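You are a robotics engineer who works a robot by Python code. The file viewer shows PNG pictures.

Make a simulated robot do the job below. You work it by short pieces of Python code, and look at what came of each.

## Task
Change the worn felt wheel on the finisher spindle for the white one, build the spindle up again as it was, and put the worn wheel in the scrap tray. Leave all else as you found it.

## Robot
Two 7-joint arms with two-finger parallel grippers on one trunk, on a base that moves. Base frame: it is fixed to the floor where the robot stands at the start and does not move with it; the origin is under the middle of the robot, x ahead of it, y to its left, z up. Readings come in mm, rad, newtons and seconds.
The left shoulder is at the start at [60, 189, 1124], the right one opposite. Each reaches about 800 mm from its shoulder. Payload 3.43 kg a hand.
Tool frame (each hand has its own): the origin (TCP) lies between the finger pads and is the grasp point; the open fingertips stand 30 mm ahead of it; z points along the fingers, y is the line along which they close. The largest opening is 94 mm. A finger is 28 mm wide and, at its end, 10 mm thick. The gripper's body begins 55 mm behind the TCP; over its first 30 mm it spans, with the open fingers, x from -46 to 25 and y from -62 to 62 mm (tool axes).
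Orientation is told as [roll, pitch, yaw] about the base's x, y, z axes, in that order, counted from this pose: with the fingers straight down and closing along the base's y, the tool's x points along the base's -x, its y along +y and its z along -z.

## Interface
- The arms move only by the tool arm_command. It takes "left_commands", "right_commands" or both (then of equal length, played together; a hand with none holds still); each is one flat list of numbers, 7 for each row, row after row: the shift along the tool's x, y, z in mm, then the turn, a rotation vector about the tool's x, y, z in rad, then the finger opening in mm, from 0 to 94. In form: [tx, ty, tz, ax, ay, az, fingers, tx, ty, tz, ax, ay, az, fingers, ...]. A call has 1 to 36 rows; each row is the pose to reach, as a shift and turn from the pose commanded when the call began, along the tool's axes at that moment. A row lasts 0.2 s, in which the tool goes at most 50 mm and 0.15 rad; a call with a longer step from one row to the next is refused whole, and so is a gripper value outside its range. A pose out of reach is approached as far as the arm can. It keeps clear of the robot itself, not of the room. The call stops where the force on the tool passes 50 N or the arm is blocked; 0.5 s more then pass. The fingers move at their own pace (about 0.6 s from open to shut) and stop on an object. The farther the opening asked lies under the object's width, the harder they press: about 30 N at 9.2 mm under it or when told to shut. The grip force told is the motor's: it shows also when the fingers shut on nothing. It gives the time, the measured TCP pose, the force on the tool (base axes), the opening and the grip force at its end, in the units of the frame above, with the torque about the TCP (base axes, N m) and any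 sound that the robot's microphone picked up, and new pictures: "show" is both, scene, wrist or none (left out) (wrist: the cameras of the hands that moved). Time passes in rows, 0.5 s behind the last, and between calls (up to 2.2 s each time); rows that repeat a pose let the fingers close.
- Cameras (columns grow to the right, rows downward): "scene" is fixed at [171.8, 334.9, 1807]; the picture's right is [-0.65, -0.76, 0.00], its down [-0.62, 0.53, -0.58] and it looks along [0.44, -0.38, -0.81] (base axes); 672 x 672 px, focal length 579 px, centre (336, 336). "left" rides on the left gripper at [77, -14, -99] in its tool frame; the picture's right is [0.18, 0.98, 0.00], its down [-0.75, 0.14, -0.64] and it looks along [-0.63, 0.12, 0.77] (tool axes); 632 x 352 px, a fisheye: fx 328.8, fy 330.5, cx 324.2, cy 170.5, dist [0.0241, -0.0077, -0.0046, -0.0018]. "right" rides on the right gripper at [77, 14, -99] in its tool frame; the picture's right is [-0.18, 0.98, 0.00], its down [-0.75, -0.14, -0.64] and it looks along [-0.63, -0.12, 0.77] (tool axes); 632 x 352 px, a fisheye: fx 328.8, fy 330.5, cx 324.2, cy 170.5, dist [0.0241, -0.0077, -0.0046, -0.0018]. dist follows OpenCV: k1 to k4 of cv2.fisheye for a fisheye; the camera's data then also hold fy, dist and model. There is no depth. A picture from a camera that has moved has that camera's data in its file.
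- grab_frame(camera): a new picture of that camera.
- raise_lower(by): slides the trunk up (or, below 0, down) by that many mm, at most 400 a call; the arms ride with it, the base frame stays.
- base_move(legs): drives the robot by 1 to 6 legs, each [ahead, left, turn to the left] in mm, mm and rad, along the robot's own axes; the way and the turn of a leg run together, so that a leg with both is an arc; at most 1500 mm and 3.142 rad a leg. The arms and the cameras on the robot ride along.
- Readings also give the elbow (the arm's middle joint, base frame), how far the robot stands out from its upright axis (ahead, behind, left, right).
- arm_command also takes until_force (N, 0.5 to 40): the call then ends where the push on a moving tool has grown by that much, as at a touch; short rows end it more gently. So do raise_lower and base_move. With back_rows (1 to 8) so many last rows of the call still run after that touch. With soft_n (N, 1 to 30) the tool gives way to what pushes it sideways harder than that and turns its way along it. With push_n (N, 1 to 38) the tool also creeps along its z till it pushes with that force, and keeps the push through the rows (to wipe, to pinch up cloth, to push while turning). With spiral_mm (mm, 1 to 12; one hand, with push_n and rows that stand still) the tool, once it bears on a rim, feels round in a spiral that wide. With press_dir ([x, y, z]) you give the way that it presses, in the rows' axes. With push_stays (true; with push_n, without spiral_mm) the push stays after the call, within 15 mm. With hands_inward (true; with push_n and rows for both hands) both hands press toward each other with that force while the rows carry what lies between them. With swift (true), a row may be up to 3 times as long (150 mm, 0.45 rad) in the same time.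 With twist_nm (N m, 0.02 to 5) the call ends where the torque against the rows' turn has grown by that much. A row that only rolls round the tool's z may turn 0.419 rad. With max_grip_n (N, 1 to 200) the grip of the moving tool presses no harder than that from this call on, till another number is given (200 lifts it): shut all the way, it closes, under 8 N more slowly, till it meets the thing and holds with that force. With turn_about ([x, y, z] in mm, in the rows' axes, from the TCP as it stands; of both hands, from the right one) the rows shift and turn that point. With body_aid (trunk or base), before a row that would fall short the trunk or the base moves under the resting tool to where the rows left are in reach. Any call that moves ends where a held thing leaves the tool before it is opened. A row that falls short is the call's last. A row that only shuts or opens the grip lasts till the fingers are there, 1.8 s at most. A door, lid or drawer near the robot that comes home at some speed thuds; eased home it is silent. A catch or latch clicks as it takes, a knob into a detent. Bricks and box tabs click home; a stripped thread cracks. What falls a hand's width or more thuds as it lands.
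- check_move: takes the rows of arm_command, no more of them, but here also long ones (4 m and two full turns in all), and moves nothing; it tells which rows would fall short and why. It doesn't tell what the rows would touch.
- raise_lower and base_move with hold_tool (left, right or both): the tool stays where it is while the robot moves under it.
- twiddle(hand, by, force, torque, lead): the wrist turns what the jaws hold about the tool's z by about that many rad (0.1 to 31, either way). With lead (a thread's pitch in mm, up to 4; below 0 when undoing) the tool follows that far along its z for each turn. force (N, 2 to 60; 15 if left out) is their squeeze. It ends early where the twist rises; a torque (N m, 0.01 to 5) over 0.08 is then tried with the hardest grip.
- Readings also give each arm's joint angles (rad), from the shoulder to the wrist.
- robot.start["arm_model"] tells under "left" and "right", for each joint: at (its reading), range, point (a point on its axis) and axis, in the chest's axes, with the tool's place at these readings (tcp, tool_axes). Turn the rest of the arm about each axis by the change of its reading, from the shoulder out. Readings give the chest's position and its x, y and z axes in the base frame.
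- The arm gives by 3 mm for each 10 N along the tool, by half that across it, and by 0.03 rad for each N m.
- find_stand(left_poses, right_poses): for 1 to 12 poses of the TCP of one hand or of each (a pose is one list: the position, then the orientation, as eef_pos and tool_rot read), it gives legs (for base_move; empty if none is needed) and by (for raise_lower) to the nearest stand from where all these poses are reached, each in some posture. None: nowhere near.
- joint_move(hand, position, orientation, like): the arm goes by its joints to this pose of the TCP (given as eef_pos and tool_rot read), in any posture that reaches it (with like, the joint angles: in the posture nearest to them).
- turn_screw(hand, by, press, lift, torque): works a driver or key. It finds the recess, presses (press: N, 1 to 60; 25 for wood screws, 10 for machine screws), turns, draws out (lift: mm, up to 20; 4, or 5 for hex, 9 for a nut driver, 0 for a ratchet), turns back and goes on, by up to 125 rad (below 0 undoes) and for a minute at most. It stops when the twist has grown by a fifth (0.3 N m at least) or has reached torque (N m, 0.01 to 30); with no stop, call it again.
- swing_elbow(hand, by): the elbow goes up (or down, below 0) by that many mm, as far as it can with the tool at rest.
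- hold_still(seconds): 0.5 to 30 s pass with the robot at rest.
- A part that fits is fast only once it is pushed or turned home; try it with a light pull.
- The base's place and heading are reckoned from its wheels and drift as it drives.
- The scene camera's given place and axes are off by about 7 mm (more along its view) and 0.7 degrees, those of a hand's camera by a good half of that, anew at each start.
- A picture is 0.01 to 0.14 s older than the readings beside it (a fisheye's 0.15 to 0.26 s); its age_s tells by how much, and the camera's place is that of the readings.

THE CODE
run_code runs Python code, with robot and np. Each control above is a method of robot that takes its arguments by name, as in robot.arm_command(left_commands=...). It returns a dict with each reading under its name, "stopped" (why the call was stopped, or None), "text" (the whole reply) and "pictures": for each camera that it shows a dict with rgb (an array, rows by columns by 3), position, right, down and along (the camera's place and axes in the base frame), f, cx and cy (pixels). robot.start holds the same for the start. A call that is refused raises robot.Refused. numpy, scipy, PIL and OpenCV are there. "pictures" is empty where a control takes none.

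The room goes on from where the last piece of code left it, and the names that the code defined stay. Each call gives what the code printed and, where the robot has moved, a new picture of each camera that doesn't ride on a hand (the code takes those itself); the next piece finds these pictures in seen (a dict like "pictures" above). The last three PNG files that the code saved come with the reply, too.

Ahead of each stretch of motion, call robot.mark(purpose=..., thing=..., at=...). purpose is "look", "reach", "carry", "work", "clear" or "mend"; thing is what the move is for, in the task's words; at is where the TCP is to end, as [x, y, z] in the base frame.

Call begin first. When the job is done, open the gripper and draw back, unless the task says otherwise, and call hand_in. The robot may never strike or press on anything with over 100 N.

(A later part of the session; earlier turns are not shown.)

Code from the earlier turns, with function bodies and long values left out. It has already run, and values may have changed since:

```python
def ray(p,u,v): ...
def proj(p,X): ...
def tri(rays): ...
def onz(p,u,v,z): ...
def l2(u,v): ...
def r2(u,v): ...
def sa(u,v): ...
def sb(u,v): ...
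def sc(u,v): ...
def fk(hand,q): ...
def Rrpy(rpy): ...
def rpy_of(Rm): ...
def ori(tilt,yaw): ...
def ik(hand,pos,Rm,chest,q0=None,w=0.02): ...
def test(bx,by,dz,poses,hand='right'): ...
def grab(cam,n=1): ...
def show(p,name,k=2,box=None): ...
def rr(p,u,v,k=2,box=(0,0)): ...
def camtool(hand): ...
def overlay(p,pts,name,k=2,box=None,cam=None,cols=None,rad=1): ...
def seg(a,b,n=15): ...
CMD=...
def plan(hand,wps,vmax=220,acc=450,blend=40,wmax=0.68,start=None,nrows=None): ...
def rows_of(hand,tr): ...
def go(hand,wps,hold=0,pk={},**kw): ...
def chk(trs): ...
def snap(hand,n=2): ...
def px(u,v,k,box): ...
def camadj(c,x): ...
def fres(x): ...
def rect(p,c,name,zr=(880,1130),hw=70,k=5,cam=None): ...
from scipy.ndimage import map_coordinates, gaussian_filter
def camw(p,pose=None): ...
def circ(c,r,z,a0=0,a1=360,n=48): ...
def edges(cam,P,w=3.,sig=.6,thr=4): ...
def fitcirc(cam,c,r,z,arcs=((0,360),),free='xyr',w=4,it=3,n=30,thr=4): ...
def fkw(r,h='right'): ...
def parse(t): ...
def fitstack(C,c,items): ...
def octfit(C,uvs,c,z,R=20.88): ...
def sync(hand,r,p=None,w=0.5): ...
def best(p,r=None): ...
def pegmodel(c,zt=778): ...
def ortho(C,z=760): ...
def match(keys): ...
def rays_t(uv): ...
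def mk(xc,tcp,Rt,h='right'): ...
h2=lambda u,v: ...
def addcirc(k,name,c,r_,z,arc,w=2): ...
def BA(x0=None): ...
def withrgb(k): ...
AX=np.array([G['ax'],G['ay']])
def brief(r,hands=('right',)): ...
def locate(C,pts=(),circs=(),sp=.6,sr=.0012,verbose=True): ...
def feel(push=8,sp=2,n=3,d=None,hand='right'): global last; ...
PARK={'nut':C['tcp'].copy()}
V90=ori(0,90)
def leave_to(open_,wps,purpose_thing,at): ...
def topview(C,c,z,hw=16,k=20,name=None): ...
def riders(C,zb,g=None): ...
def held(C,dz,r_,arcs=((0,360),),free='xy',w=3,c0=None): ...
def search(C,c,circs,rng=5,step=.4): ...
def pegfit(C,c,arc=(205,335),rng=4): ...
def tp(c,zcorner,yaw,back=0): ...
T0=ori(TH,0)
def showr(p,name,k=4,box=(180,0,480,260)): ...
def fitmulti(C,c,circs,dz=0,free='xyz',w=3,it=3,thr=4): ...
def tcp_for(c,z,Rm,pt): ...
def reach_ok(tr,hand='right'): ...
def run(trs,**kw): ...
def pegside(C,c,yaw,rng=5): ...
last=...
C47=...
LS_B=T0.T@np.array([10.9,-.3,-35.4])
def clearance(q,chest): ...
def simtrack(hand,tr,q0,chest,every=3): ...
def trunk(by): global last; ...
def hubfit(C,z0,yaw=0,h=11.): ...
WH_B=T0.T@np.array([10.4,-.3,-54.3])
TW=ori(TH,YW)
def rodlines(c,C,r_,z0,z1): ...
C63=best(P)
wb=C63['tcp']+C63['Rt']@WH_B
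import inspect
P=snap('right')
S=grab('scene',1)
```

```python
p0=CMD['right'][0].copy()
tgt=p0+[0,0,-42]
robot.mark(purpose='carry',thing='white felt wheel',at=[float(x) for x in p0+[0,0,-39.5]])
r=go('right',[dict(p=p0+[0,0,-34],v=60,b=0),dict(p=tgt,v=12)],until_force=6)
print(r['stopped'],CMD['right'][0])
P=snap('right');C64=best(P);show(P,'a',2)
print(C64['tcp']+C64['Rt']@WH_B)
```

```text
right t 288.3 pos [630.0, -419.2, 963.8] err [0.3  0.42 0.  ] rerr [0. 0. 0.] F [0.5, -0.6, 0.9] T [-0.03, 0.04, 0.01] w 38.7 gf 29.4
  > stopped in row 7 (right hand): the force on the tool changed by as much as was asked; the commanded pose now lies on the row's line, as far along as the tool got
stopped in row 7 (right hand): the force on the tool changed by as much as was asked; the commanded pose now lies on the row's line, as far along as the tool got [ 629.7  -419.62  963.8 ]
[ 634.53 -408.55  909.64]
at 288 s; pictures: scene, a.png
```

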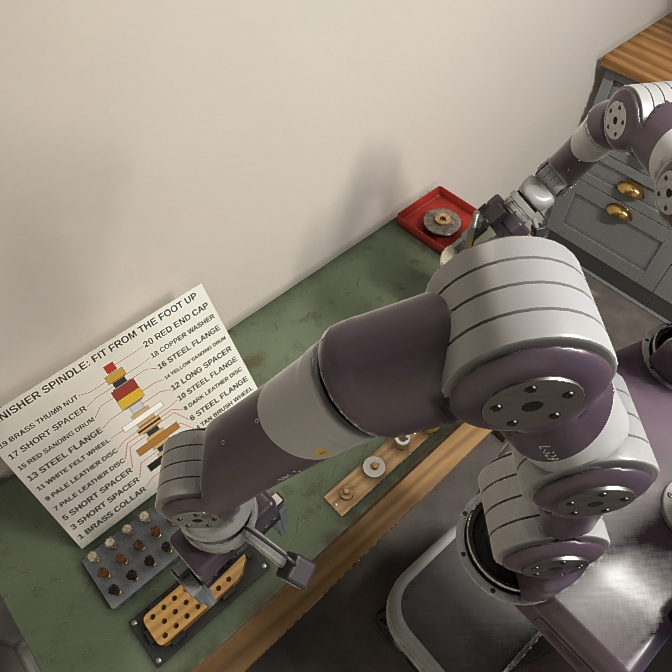

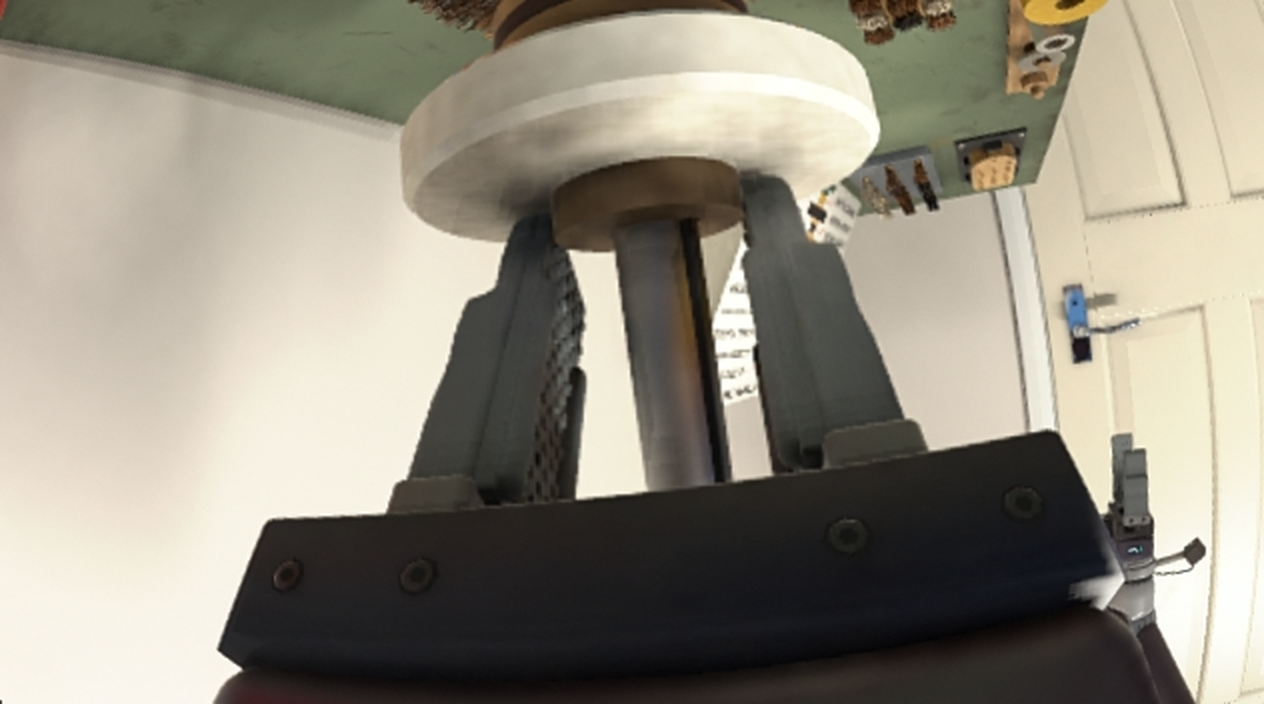

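```python
def hd(y): return np.array([np.cos(np.radians(y)),np.sin(np.radians(y)),0.])
p0=CMD['right'][0].copy();R0=CMD['right'][1].copy()
LP=np.array(PARK['long'][0],float);R35=ori(47,35)
hov=LP-22*hd(35)+[0,0,26]
rel=[(p0,R0,54.)]*2
tr=plan('right',[dict(p=p0-48*hd(70)+[0,0,14],R=ori(47,68),g=54,v=150,b=20),dict(p=[520,-430,985],R=ori(47,52),g=50,b=70),dict(p=[445,-170,890],R=ori(47,37),g=46,b=60),dict(p=hov,R=R35,g=46)],start=(p0,R0,54.))
tr=rel+tr
print(len(tr),reach_ok(tr))
for p,Rm,g in tr: print(np.round(p),np.round(np.degrees(rpy_of(Rm))),g)
```

```text
30 (False, 'right hand would fall short: row 14, 15, 16, 17, 18, 19 (row 14: the arm is stretched; short by 2.0 mm and 0.087 rad; another posture of the arm reaches the last pose; with body_aid the robot looks for a place from which the rows are in reach)')
[ 630. -420.  964.] [0. 0. 0.] 54.0
[ 630. -420.  964.] [0. 0. 0.] 54.0
[ 629. -421.  964.] [ 1. -1.  1.] 54.0
[ 628. -425.  965.] [ 2. -3.  5.] 54.0
[ 627. -428.  966.] [ 3. -6.  9.] 54.0
[ 626. -431.  967.] [ 5. -9. 13.] 54.0
[ 625. -434.  968.] [  6. -12.  17.] 54.0
[ 624. -436.  969.] [  7. -15.  21.] 54.0
[ 623. -439.  970.] [  7. -19.  25.] 54.0
[ 622. -441.  970.] [  8. -22.  29.] 54.0
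[ 621. -443.  971.] [  8. -25.  33.] 54.0
[ 620. -446.  972.] [  8. -28.  37.] 54.0
[ 619. -448.  973.] [  8. -32.  42.] 54.0
[ 618. -450.  973.] [  7. -35.  46.] 54.0
[ 617. -453.  974.] [  6. -38.  51.] 54.0
[ 615. -455.  975.] [  4. -41.  56.] 54.0
[ 614. -456.  976.] [  3. -44.  61.] 54.0
[ 611. -458.  977.] [  0. -47.  67.] 54.0
[ 579. -452.  980.] [  0. -47.  63.] 52.51972256717788
[ 543. -434.  981.] [  0. -47.  55.] 50.89366085844087
[ 516. -401.  974.] [  0. -47.  51.] 49.6246742737337
[ 500. -362.  960.] [  0. -47.  49.] 48.958830992375866
[ 489. -323.  946.] [  0. -47.  46.] 48.34616203970386
[ 478. -283.  931.] [  0. -47.  43.] 47.73349308703186
[ 466. -243.  917.] [  0. -47.  41.] 47.12082413435988
[ 455. -203.  901.] [ -0. -47.  38.] 46.50617361921811
[ 447. -165.  882.] [  0. -47.  37.] 46.0
[ 443. -130.  859.] [  0. -47.  36.] 46.0
[ 442. -108.  842.] [  0. -47.  35.] 46.0
[ 441. -101.  837.] [  0. -47.  35.] 46.0
at 288 s; pictures: scene
```

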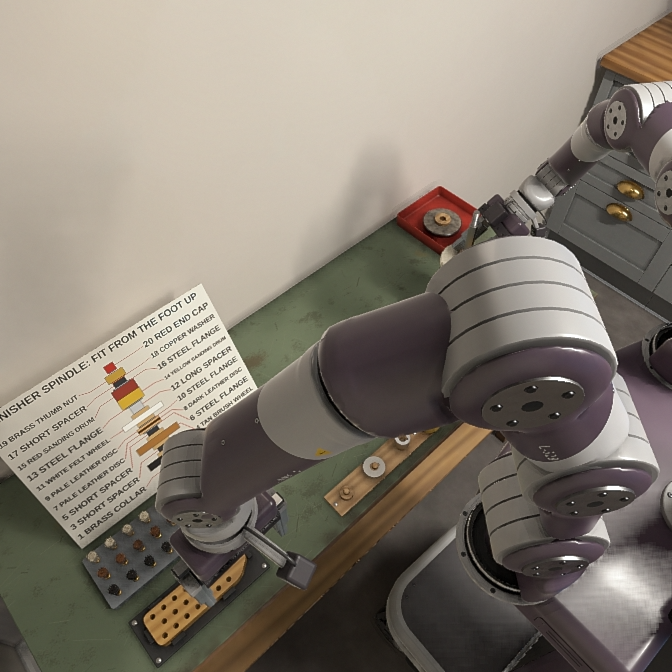

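```python
R0=np.diag([-1.,1.,-1.])
print(np.round(np.degrees(rpy_of(CMD['right'][1])),1), np.abs(ori(47,0)-T0).max(), np.abs(ori(0,90)-V90).max())
# list of globals used by helper functions, so that I don't shadow them
import types
used=set()
for k,v in list(globals().items()):
    if isinstance(v,types.FunctionType):
        def names(c):
            s=set(c.co_names)
            for x in c.co_consts:
                if isinstance(x,types.CodeType): s|=names(x)
            return s
        used|={n for n in names(v.__code__) if n in globals() and not isinstance(globals()[n],(types.FunctionType,types.ModuleType))}
print(sorted(used))
```

```text
[ -0.4 -48.2  70.6] 0.0 0.0
['AM', 'AX', 'CMD', 'CO', 'CT', 'DROP', 'FO', 'GK', 'HOR', 'LOG', 'OR', 'PICS', 'PL0', 'PR0', 'PTS', 'R0', 'RED_B', 'Rot', 'S', 'Slerp', 'T0', 'TRK', 'XC', 'cams', 'gx', 'gy', 'hw', 'last', 'robot', 'sr']
at 288 s; pictures: none, as the robot has not moved
```

```python
for k,v in list(globals().items()):
    if isinstance(v,types.FunctionType) and 'S' in names(v.__code__): print('uses S:',k)
p0=CMD['right'][0].copy();Rn=CMD['right'][1].copy()
R35=ori(47,35)
hov=LP-22*hd(35)+[0,0,26]
rel=[(p0,Rn,54.)]*2
tr=plan('right',[dict(p=p0-48*hd(70)+[0,0,14],R=ori(47,68),g=54,v=150,b=20),dict(p=[520,-430,985],R=ori(47,52),g=50,b=70),dict(p=[445,-170,890],R=ori(47,37),g=46,b=60),dict(p=hov,R=R35,g=46)],start=(p0,Rn,54.))
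tr=rel+tr
print(len(tr),reach_ok(tr))
for p,Rm,g in tr: print(np.round(p),np.round(np.degrees(rpy_of(Rm))),round(g))
```

```text
uses S: sa
uses S: sb
17 (True, 'every row is in reach')
[ 630. -420.  964.] [ -0. -48.  71.] 54
[ 630. -420.  964.] [ -0. -48.  71.] 54
[ 627. -427.  966.] [ -0. -48.  70.] 54
[ 619. -448.  973.] [ -0. -47.  69.] 54
[ 595. -458.  979.] [  0. -47.  66.] 53
[ 559. -444.  982.] [  0. -47.  58.] 52
[ 528. -419.  979.] [  0. -47.  52.] 50
[ 508. -385.  968.] [  0. -47.  50.] 49
[ 496. -347.  955.] [  0. -47.  48.] 49
[ 485. -309.  941.] [  0. -47.  45.] 48
[ 474. -271.  927.] [  0. -47.  42.] 48
[ 463. -233.  913.] [  0. -47.  40.] 47
[ 453. -196.  898.] [ -0. -47.  38.] 46
[ 446. -159.  879.] [ -0. -47.  37.] 46
[ 443. -127.  857.] [  0. -47.  36.] 46
[ 442. -108.  842.] [  0. -47.  35.] 46
[ 441. -101.  837.] [  0. -47.  35.] 46
at 288 s; pictures: scene
```

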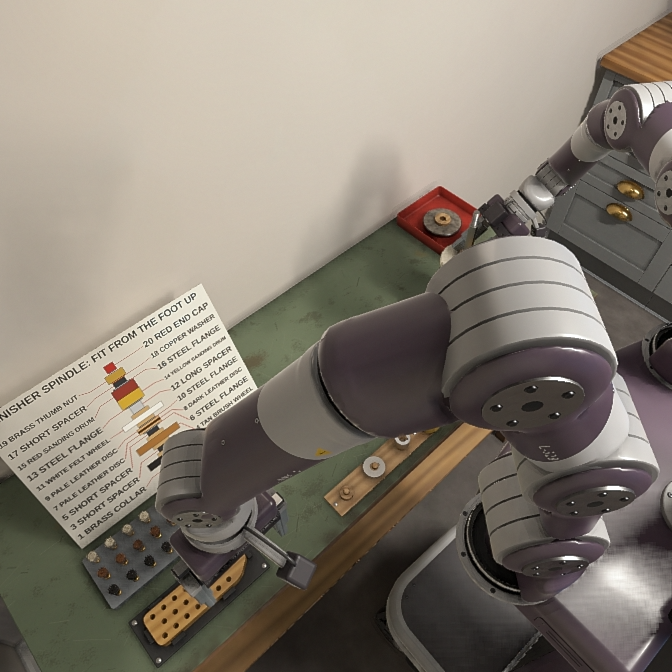

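```python
robot.mark(purpose='clear',thing='white felt wheel',at=[float(x) for x in p0])
run({'right':tr[:1]})
robot.mark(purpose='reach',thing='long spacer',at=[float(x) for x in LP])
r=run({'right':tr[2:]})
P=snap('right');C65=best(P)
print(r['right_joint angles'])
c6=np.array([468.,-82])
cs=[(14,775.3,(35+180-70,35+180+70)),(14,795.2,(0,360)),(8.25,795.2,(0,360))]
s=search(C65,c6,cs,5);print(s, (LP+R35@LS_B))
overlay(C65,[circ(s[0],r_,z,*a,40) for r_,z,a in cs],'a',2)
uv=proj(C65,np.array([[*s[0],790]]))[0];bx=(int(uv[0]-70),max(0,int(uv[1]-60)),int(uv[0]+70),int(uv[1]+60))
show(P,'b',6,bx)
```

```text
right t 288.9 pos [629.7, -418.9, 963.8] err [-0.    0.72  0.  ] rerr [ 0.  1. -0.] F [-0.2, 0.3, -0.6] T [-0.04, 0.01, 0.03] w 53.8 gf 0.1
right t 293.1 pos [440.8, -101.9, 832.6] err [-0.38 -0.58 -4.3 ] rerr [-6. -0. -1.] F [-0.5, -0.3, 0.5] T [-0.02, 0.0, 0.02] w 46.7 gf 0.0
[-0.805, 0.958, 1.122, 1.433, 0.155, -1.183, 0.072]
(array([466.7 , -84.25]), 1.97) [468.3  -82.69 775.5 ]
at 293 s; pictures: scene, a.png, b.png
```

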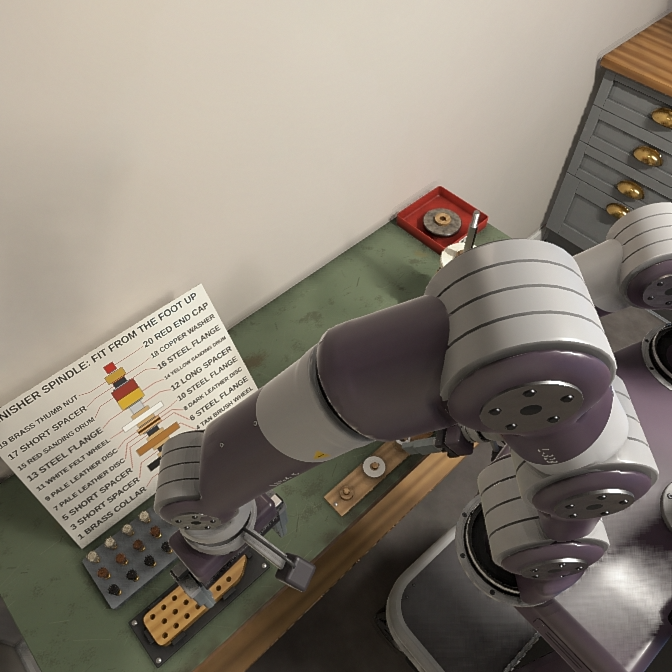

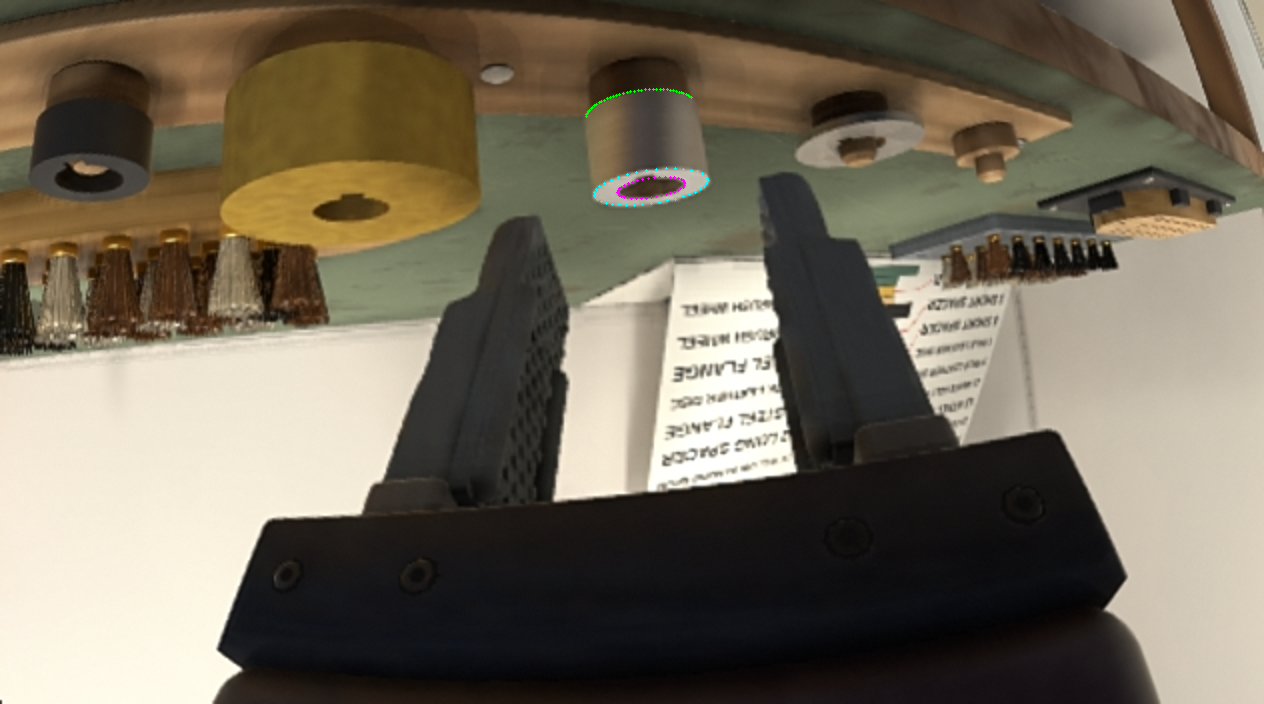

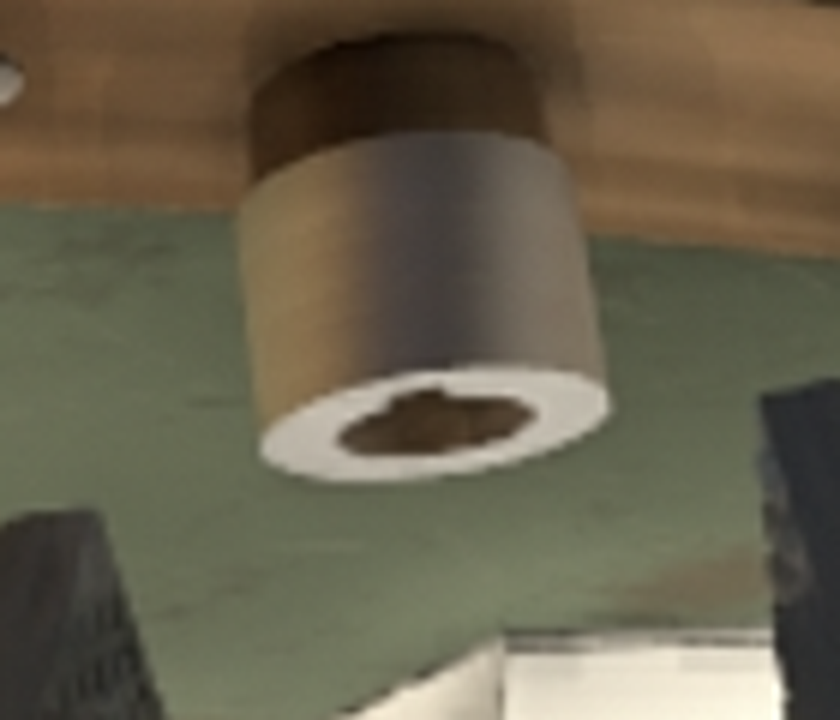

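```python
print(fitmulti(C65,s[0],cs,w=2,free='xyz',thr=2))
print(C65['tcp'],last['right_eef_pos'],last['chest position'])
topview(C65,s[0],795.2,16,20,'a');
```

```text
(array([466.52, -84.38,   0.14]), 0.33, [array([[455.05, -76.35, 775.44],
       [454.27, -77.61, 775.44],
       [453.62, -78.95, 775.44],
       [453.12, -80.35, 775.44],
       [452.76, -81.79, 775.44],
       [452.57, -83.27, 775.44],
       [452.53, -84.75, 775.44],
       [452.65, -86.24, 775.44],
       [452.92, -87.7 , 775.44],
       [453.35, -89.12, 775.44],
       [453.93, -90.49, 775.44],
       [454.64, -91.79, 775.44],
       [455.5 , -93.01, 775.44],
       [456.47, -94.13, 775.44],
       [457.56, -95.14, 775.44],
       [458.76, -96.03, 775.44],
       [460.03, -96.79, 775.44],
       [461.39, -97.41, 775.44],
       [462.8 , -97.88, 775.44],
       [464.25, -98.2 , 775.44],
       [465.73, -98.36, 775.44],
       [467.21, -98.37, 775.44],
       [468.69, -98.21, 775.44],
       [470.15, -97.91, 775.44]]), array([[480.52, -84.38, 795.34],
       [480.  , -80.6 , 795.34],
       [478.48, -77.11, 795.34],
       [476.08, -74.15, 795.34],
       [472.96, -71.95, 795.34],
       [469.37, -70.67, 795.34],
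       [465.57, -70.41, 795.34],
       [461.83, -71.19, 795.34],
       [458.45, -72.94, 795.34],
       [455.66, -75.55, 795.34],
       [453.68, -78.8 , 795.34],
       [452.65, -82.48, 795.34],
       [452.65, -86.29, 795.34],
       [453.68, -89.96, 795.34],
       [455.66, -93.22, 795.34],
       [458.45, -95.82, 795.34],
       [461.83, -97.57, 795.34],
       [465.57, -98.35, 795.34],
       [469.37, -98.09, 795.34],
       [472.96, -96.81, 795.34],
       [476.08, -94.61, 795.34],
       [478.48, -91.66, 795.34],
       [480.  , -88.16, 795.34],
       [480.52, -84.38, 795.34]]), array([[474.77, -84.38, 795.34],
       [474.47, -82.16, 795.34],
       [473.57, -80.1 , 795.34],
       [472.15, -78.35, 795.34],
       [470.32, -77.06, 795.34],
       [468.2 , -76.3 , 795.34],
       [465.96, -76.15, 795.34],
       [463.76, -76.61, 795.34],
       [461.76, -77.64, 795.34],
       [460.12, -79.18, 795.34],
       [458.96, -81.1 , 795.34],
       [458.35, -83.26, 795.34],
       [458.35, -85.51, 795.34],
       [458.96, -87.67, 795.34],
       [460.12, -89.59, 795.34],
       [461.76, -91.12, 795.34],
       [463.76, -92.16, 795.34],
       [465.96, -92.61, 795.34],
       [468.2 , -92.46, 795.34],
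       [470.32, -91.71, 795.34],
       [472.15, -90.41, 795.34],
       [473.57, -88.67, 795.34],
       [474.47, -86.61, 795.34],
       [474.77, -84.38, 795.34]])])
[ 440.68 -101.54  832.51] [440.8, -101.9, 832.6] [130.4, -131.2, 1254.5]
at 293 s; pictures: a.png
```

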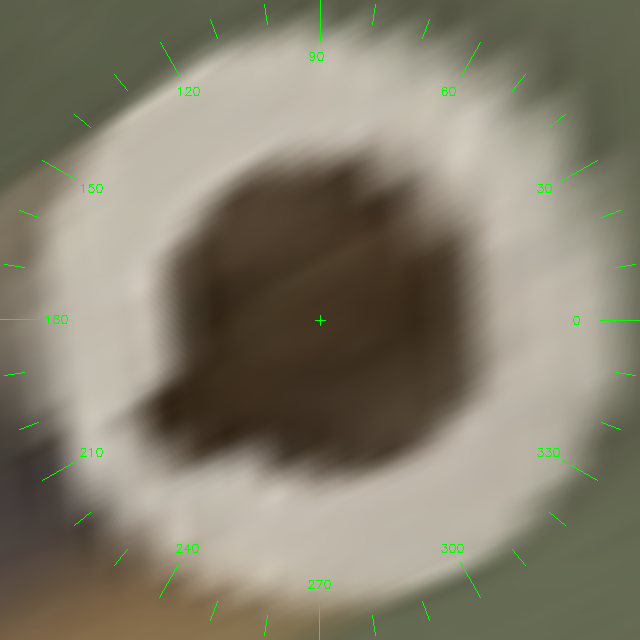

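```python
cL=np.array([466.6,-84.3])
G=tcp_for(cL,775.3,R35,LS_B);print(G)
robot.mark(purpose='reach',thing='long spacer',at=[float(x) for x in G])
r=go('right',[dict(p=G+[0.3,0.3,2.5],g=40,v=80)])
P=snap('right');C66=best(P)
s=search(C66,cL,cs,4);print(s,C66['tcp'], C66['tcp']+C66['Rt']@LS_B)
overlay(C66,[circ(s[0],r_,z,*a,40) for r_,z,a in cs],'a',2)
```

```text
[457.5  -90.31 810.7 ]
right t 294.5 pos [458.1, -89.8, 811.4] err [ 0.3   0.21 -1.8 ] rerr [-2. -6.  1.] F [0.3, 0.4, -0.4] T [0.02, 0.01, -0.03] w 39.8 gf 0.1
(array([468.2 , -81.35]), 1.55) [457.61 -89.67 811.47] [466.92 -83.73 776.11]
at 295 s; pictures: scene, a.png
```

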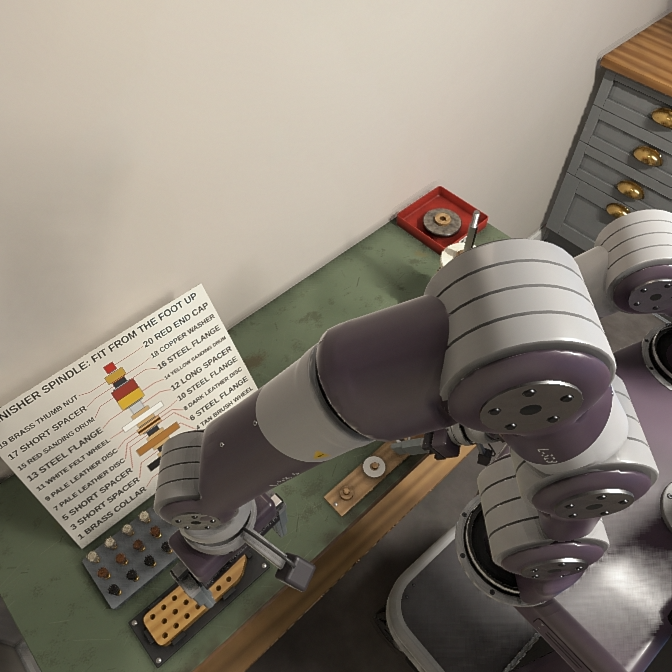

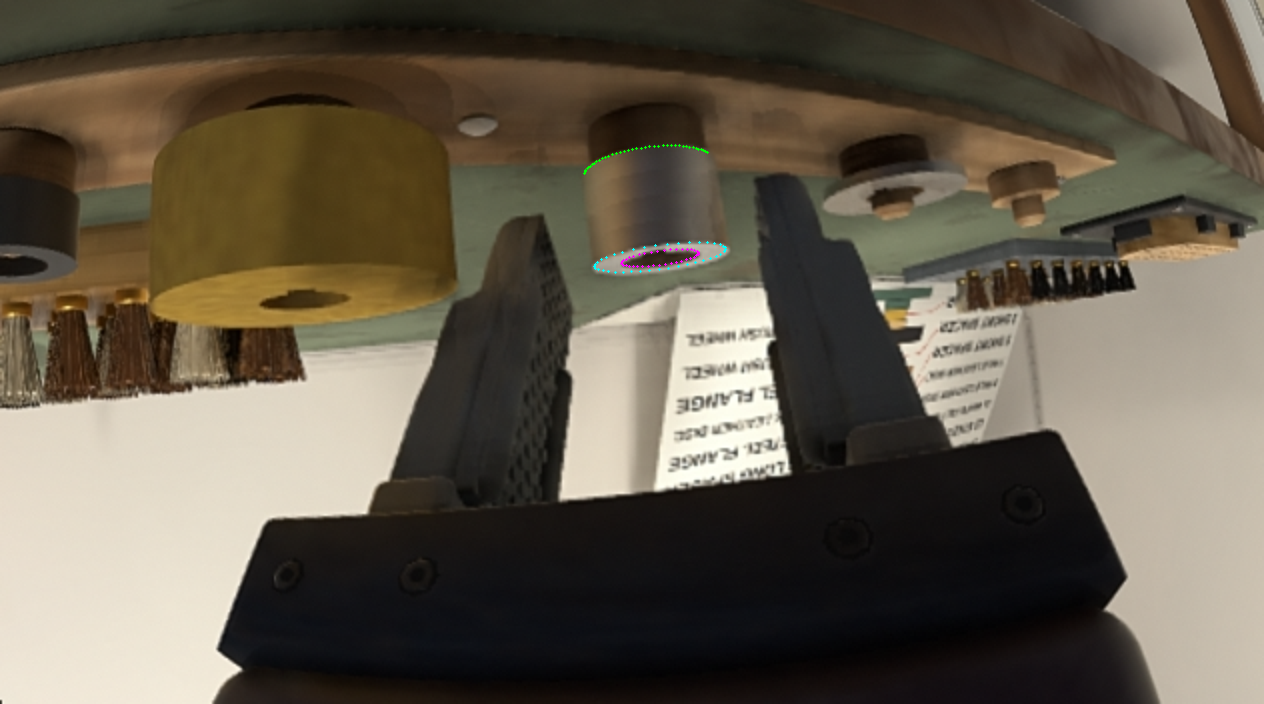

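```python
o=fitmulti(C66,s[0],cs,w=2,free='xyz',thr=2);print(o[:2])
p0,Rn,_=CMD['right']
r=run({'right':[(p0,Rn,19.)]})
P=snap('right');C67=best(P)
s=search(C67,cL,cs,4);o=fitmulti(C67,s[0],cs,w=2,free='xyz',thr=2);print(s,o[:2],C67['tcp'])
b=np.array([o[0][0],o[0][1],775.3+o[0][2]]);LS_B2=C67['Rt'].T@(b-C67['tcp']);print(T0@LS_B2,T0@LS_B)
print('rot',np.degrees(rpy_of(C67['Rt'])))
overlay(C67,o[2],'a',2)
show(P,'b',5,(260,40,400,160));show(C47,'c',5,(260,40,400,160))
```

```text
(array([466.06, -82.38,   0.75]), 0.37)
right t 295.1 pos [459.5, -90.7, 810.8] err [ 1.7  -0.69 -2.4 ] rerr [-1. -5. -1.] F [-0.9, -0.4, 1.7] T [0.04, -0.03, 0.02] w 27.5 gf 25.4
(array([469.55, -82.35]), 1.55) (array([467.22, -83.9 ,   0.89]), 0.35) [457.89 -90.19 811.72]
[ 11.12  -0.07 -35.57] [ 10.9  -0.3 -35.4]
rot [ -0.3  -47.2   35.21]
at 295 s; pictures: scene, a.png, b.png, c.png
```

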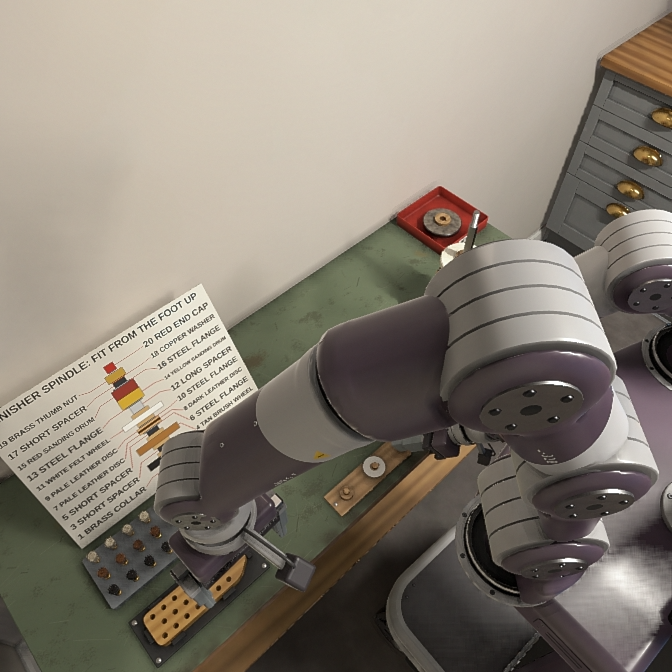

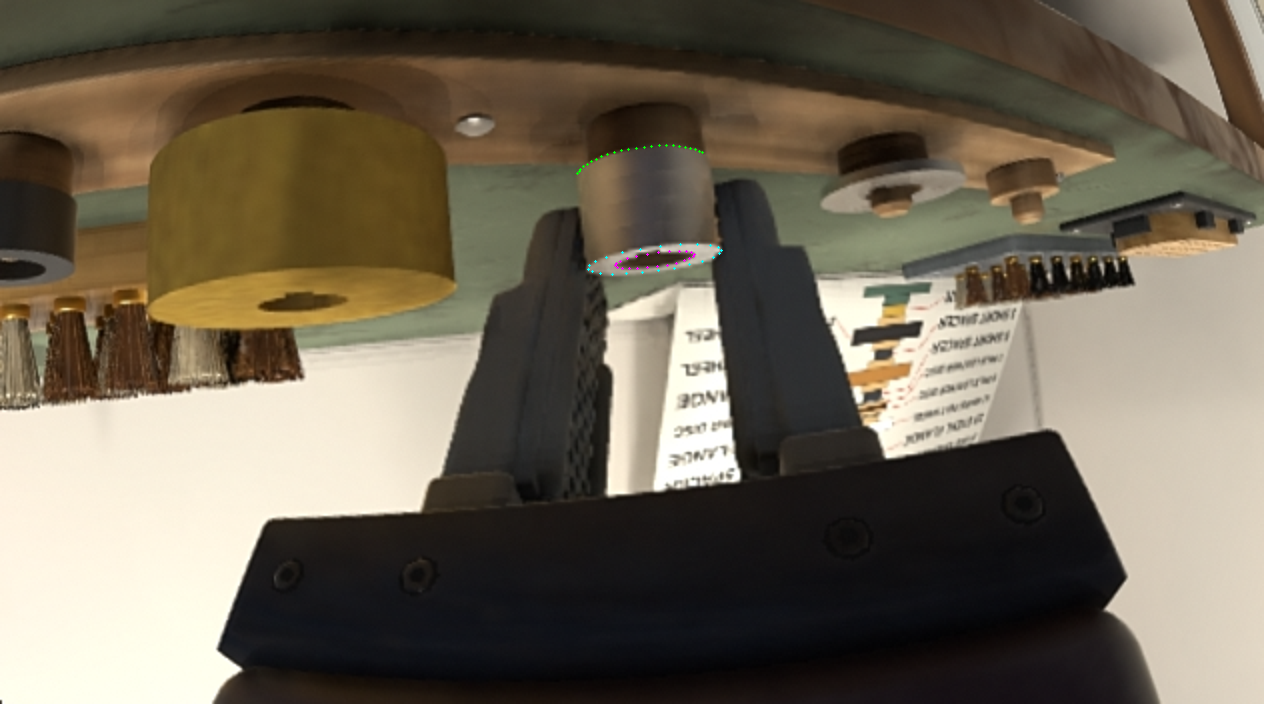

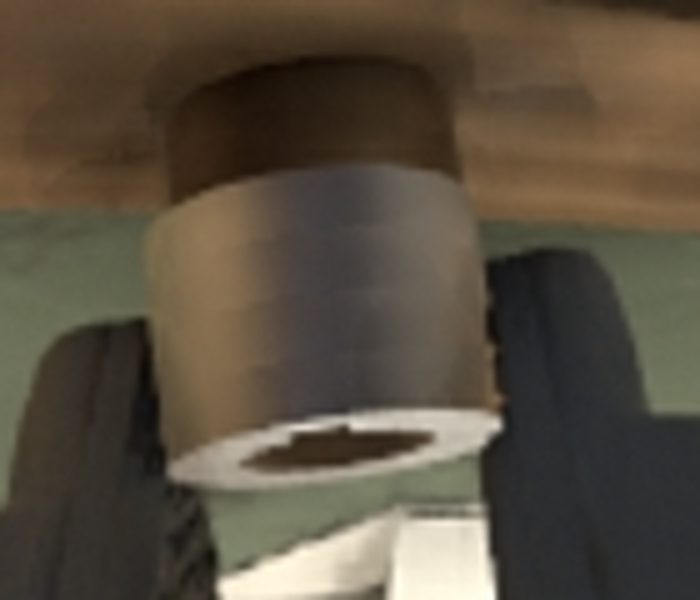

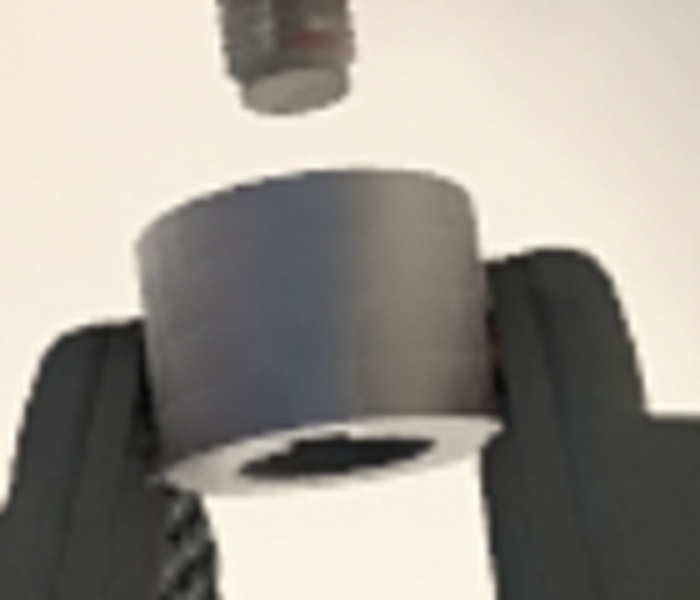

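```python
p0,Rn,_=CMD['right']
H=tcp_for(AX,1072,T0,LS_B2);print(H)
tr=plan('right',[dict(p=p0+[0,0,45],v=90,b=25),dict(p=[540,-300,1095],R=ori(47,10),b=90),dict(p=H+[-6,4,14],R=T0,b=12,v=160),dict(p=H,v=60)])
ok=reach_ok(tr);print(len(tr),ok)
for p,Rm,g in tr: print(np.round(p),np.round(np.degrees(rpy_of(Rm))),round(g))
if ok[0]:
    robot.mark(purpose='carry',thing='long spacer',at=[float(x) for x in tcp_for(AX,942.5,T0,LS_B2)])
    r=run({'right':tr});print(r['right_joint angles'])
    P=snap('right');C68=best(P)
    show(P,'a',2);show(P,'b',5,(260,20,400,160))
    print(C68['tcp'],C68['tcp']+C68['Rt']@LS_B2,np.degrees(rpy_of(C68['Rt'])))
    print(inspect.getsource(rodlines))
```

```text
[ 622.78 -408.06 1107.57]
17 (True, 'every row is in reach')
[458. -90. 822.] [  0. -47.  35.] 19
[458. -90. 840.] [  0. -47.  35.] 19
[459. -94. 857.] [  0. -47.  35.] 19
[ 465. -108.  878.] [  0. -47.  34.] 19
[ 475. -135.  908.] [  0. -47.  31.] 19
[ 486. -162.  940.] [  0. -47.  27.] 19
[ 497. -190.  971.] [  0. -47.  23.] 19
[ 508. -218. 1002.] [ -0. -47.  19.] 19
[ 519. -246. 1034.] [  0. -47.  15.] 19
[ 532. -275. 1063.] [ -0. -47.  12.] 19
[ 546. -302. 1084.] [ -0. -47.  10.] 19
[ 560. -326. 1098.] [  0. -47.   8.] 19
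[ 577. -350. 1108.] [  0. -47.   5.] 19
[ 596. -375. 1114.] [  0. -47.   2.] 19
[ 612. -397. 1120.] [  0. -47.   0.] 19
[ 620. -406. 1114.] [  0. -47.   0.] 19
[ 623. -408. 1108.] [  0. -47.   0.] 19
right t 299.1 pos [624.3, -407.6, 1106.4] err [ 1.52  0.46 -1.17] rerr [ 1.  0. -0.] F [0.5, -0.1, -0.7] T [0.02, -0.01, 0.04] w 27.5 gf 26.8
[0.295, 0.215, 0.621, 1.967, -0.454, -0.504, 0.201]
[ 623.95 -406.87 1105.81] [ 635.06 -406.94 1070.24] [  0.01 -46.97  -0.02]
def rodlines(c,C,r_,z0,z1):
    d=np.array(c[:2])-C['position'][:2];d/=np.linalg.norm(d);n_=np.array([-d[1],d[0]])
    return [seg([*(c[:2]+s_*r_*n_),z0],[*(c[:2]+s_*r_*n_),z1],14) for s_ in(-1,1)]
at 299 s; pictures: scene, a.png, b.png
```

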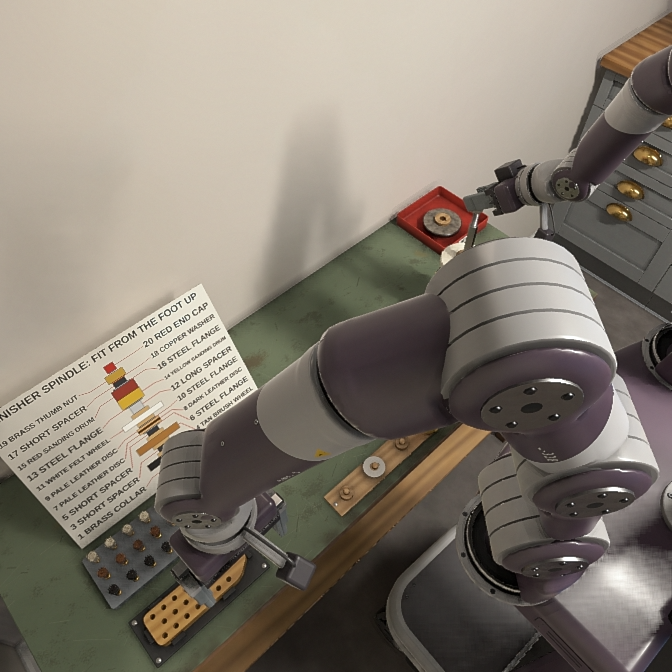

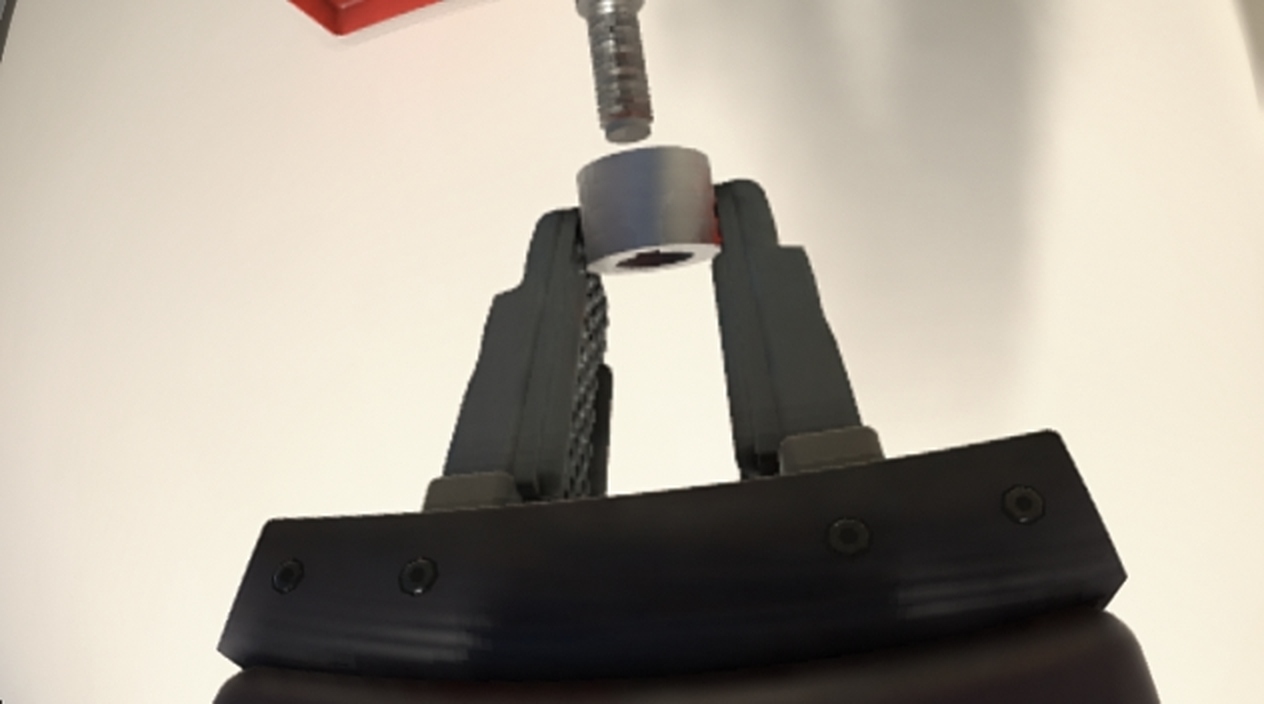

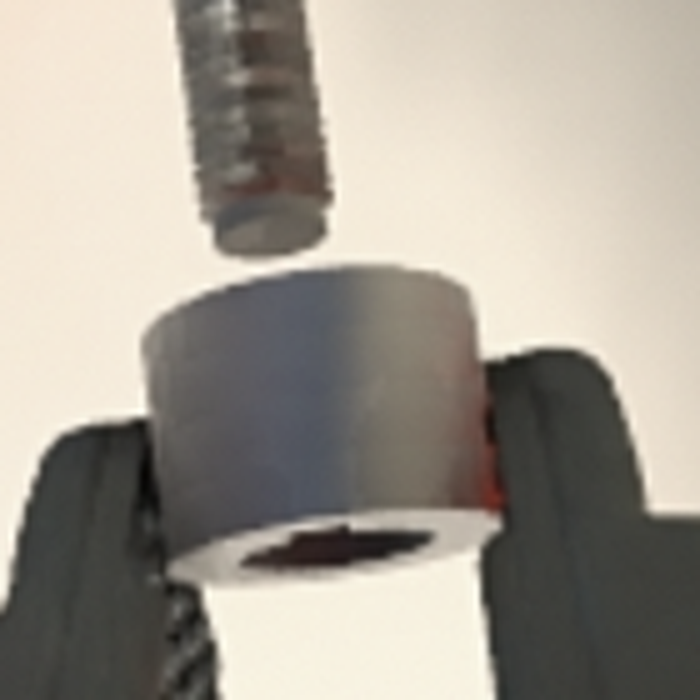

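```python
def rodfit(C,yaw=0):
    a=yaw+180
    cs_=[(5.1,1063.5,(a+90,a+270))]
    s_=search(C,AX,cs_+[(8,1029,(a+60,a+110)),(8,1029,(a-110,a-60))],4)
    # side edges of the threaded tip
    best_=None
    img=gaussian_filter(np.log(C['rgb'].astype(float)+25),(.7,.7,0))
    n_=np.array([-np.sin(np.radians(yaw)),np.cos(np.radians(yaw))])
    res=[]
    for dl in np.arange(-5,5.01,.1):
        L=rodlines(np.array(AX)+dl*n_,C,5.75,1036,1059);sc_=0
        for A in L:
            uv=proj(C,A);t=uv[-1]-uv[0];t/=np.linalg.norm(t);N=np.array([t[1],-t[0]])
            f=lambda q:np.stack([map_coordinates(img[...,k],[q[:,1],q[:,0]],order=1,mode='nearest') for k in range(3)],1)
            sc_+=np.linalg.norm(f(uv+.8*N)-f(uv-.8*N),axis=1).mean()
        res.append((sc_,dl))
    return s_,max(res)
print(rodfit(C68)); print(rodfit(C47), C47['tcp']+C47['Rt']@LS_B)
b=C68['tcp']+C68['Rt']@LS_B2
cs2=[(14,b[2],(110,250)),(14,b[2]+20,(0,360)),(8.25,b[2]+20,(0,360))]
o=fitmulti(C68,b,cs2,w=2,free='xyz',thr=2);print(o[:2],b)
overlay(C68,o[2]+[circ(AX,5.1,1063.5,0,360,20)]+rodlines(np.array(AX),C68,5.75,1031,1060),'a',6,(260,0,400,150))
```

```text
((array([ 630.25, -408.33]), 2.23), (np.float64(1.4806990871544548), np.float64(-0.7000000000000153)))
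((array([ 631.25, -407.98]), 1.81), (np.float64(1.3756306250977484), np.float64(-0.40000000000001634))) [ 632.39 -409.28 1075.35]
(array([ 636.29, -407.15,   -0.34]), 0.31) [ 635.06 -406.94 1070.24]
at 299 s; pictures: a.png
```

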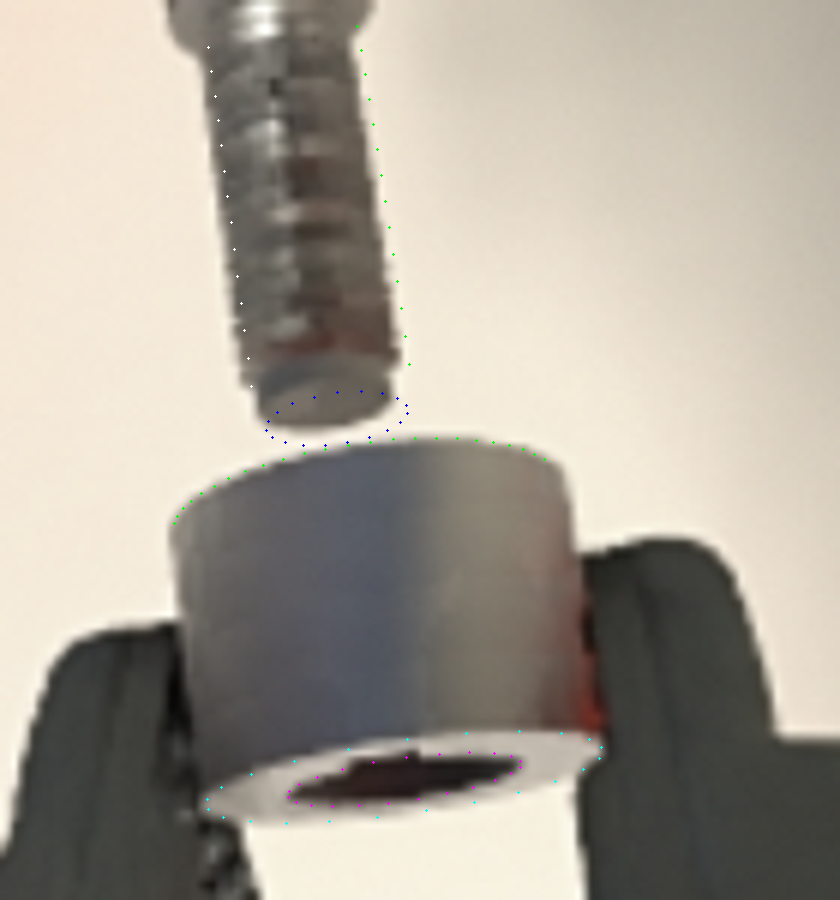

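```python
p0=CMD['right'][0].copy();q=p0+[-1.7,-1.7,0]
zs=942.5+35.6
r=go('right',[dict(p=q+[0,0,-3],v=25,b=2),dict(p=[q[0],q[1],zs+6],v=60,b=0),dict(p=[q[0],q[1],zs-2],v=12)],until_force=4)
P=snap('right');C69=best(P);print(C69['tcp'],C69['tcp']+C69['Rt']@LS_B2)
show(P,'a',2)
```

```text
right t 301.7 pos [622.3, -410.8, 1064.9] err [ 1.22 -1.04  0.  ] rerr [1. 0. 2.] F [0.5, 0.3, -0.2] T [-0.03, -0.03, -0.01] w 27.5 gf 26.0
  > stopped in row 5 (right hand): the force on the tool changed by as much as was asked; the commanded pose now lies on the row's line, as far along as the tool got
[ 621.76 -409.88 1064.91] [ 632.88 -409.93 1029.34]
at 302 s; pictures: scene, a.png
```

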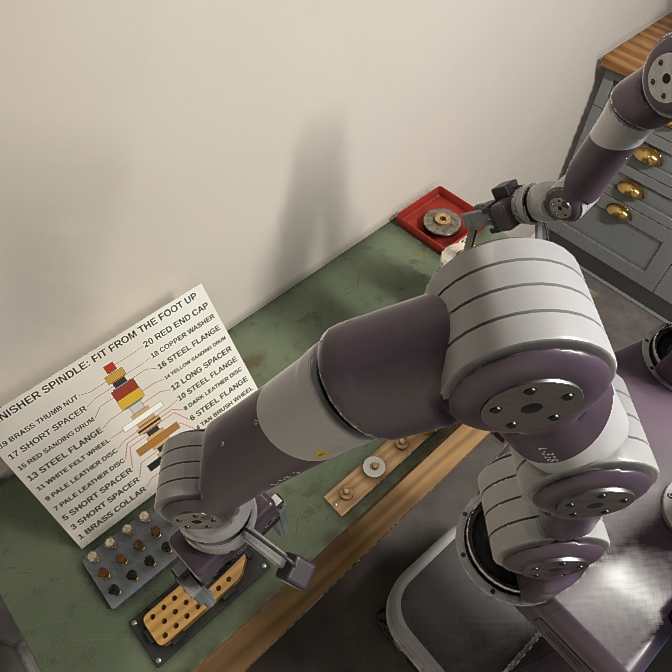

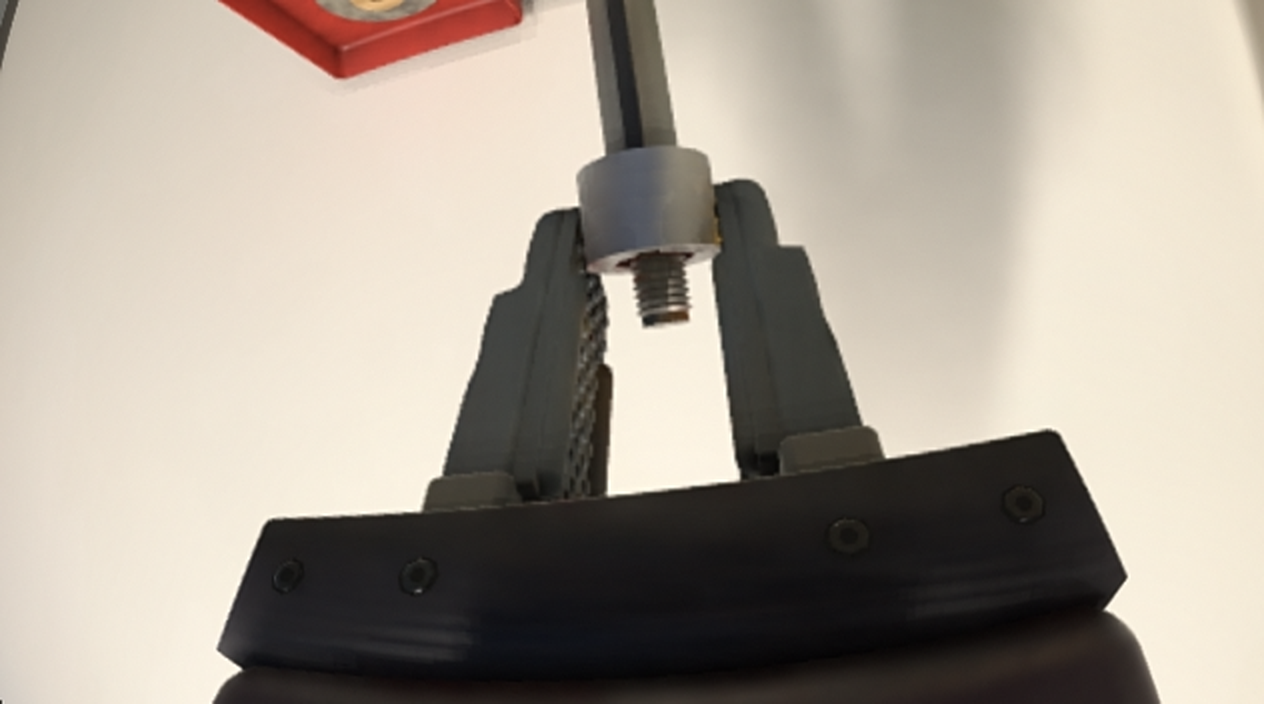

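```python
def sync(hand='right'):
    P=snap(hand);C=best(P)
    CMD[hand]=[C['tcp'].copy(),C['Rt'].copy(),CMD[hand][2]]
    return P,C
r=feel(8,1.5,d=[0,0,-1])
P,C70=sync();print(C70['tcp'],C70['tcp']+C70['Rt']@LS_B2,np.degrees(rpy_of(C70['Rt'])))
show(P,'a',2)
```

```text
right t 313.9 pos [622.5, -409.3, 985.7] err [  1.42   0.46 -79.2 ] rerr [-0.  1.  2.] F [-1.4, 2.0, -0.6] T [0.01, 0.04, 0.02] w 27.5 gf 25.8
[ 621.62 -409.03  985.4 ] [ 632.7  -409.1   949.81] [ -0.04 -46.93   0.14]
at 314 s; pictures: scene, a.png
```

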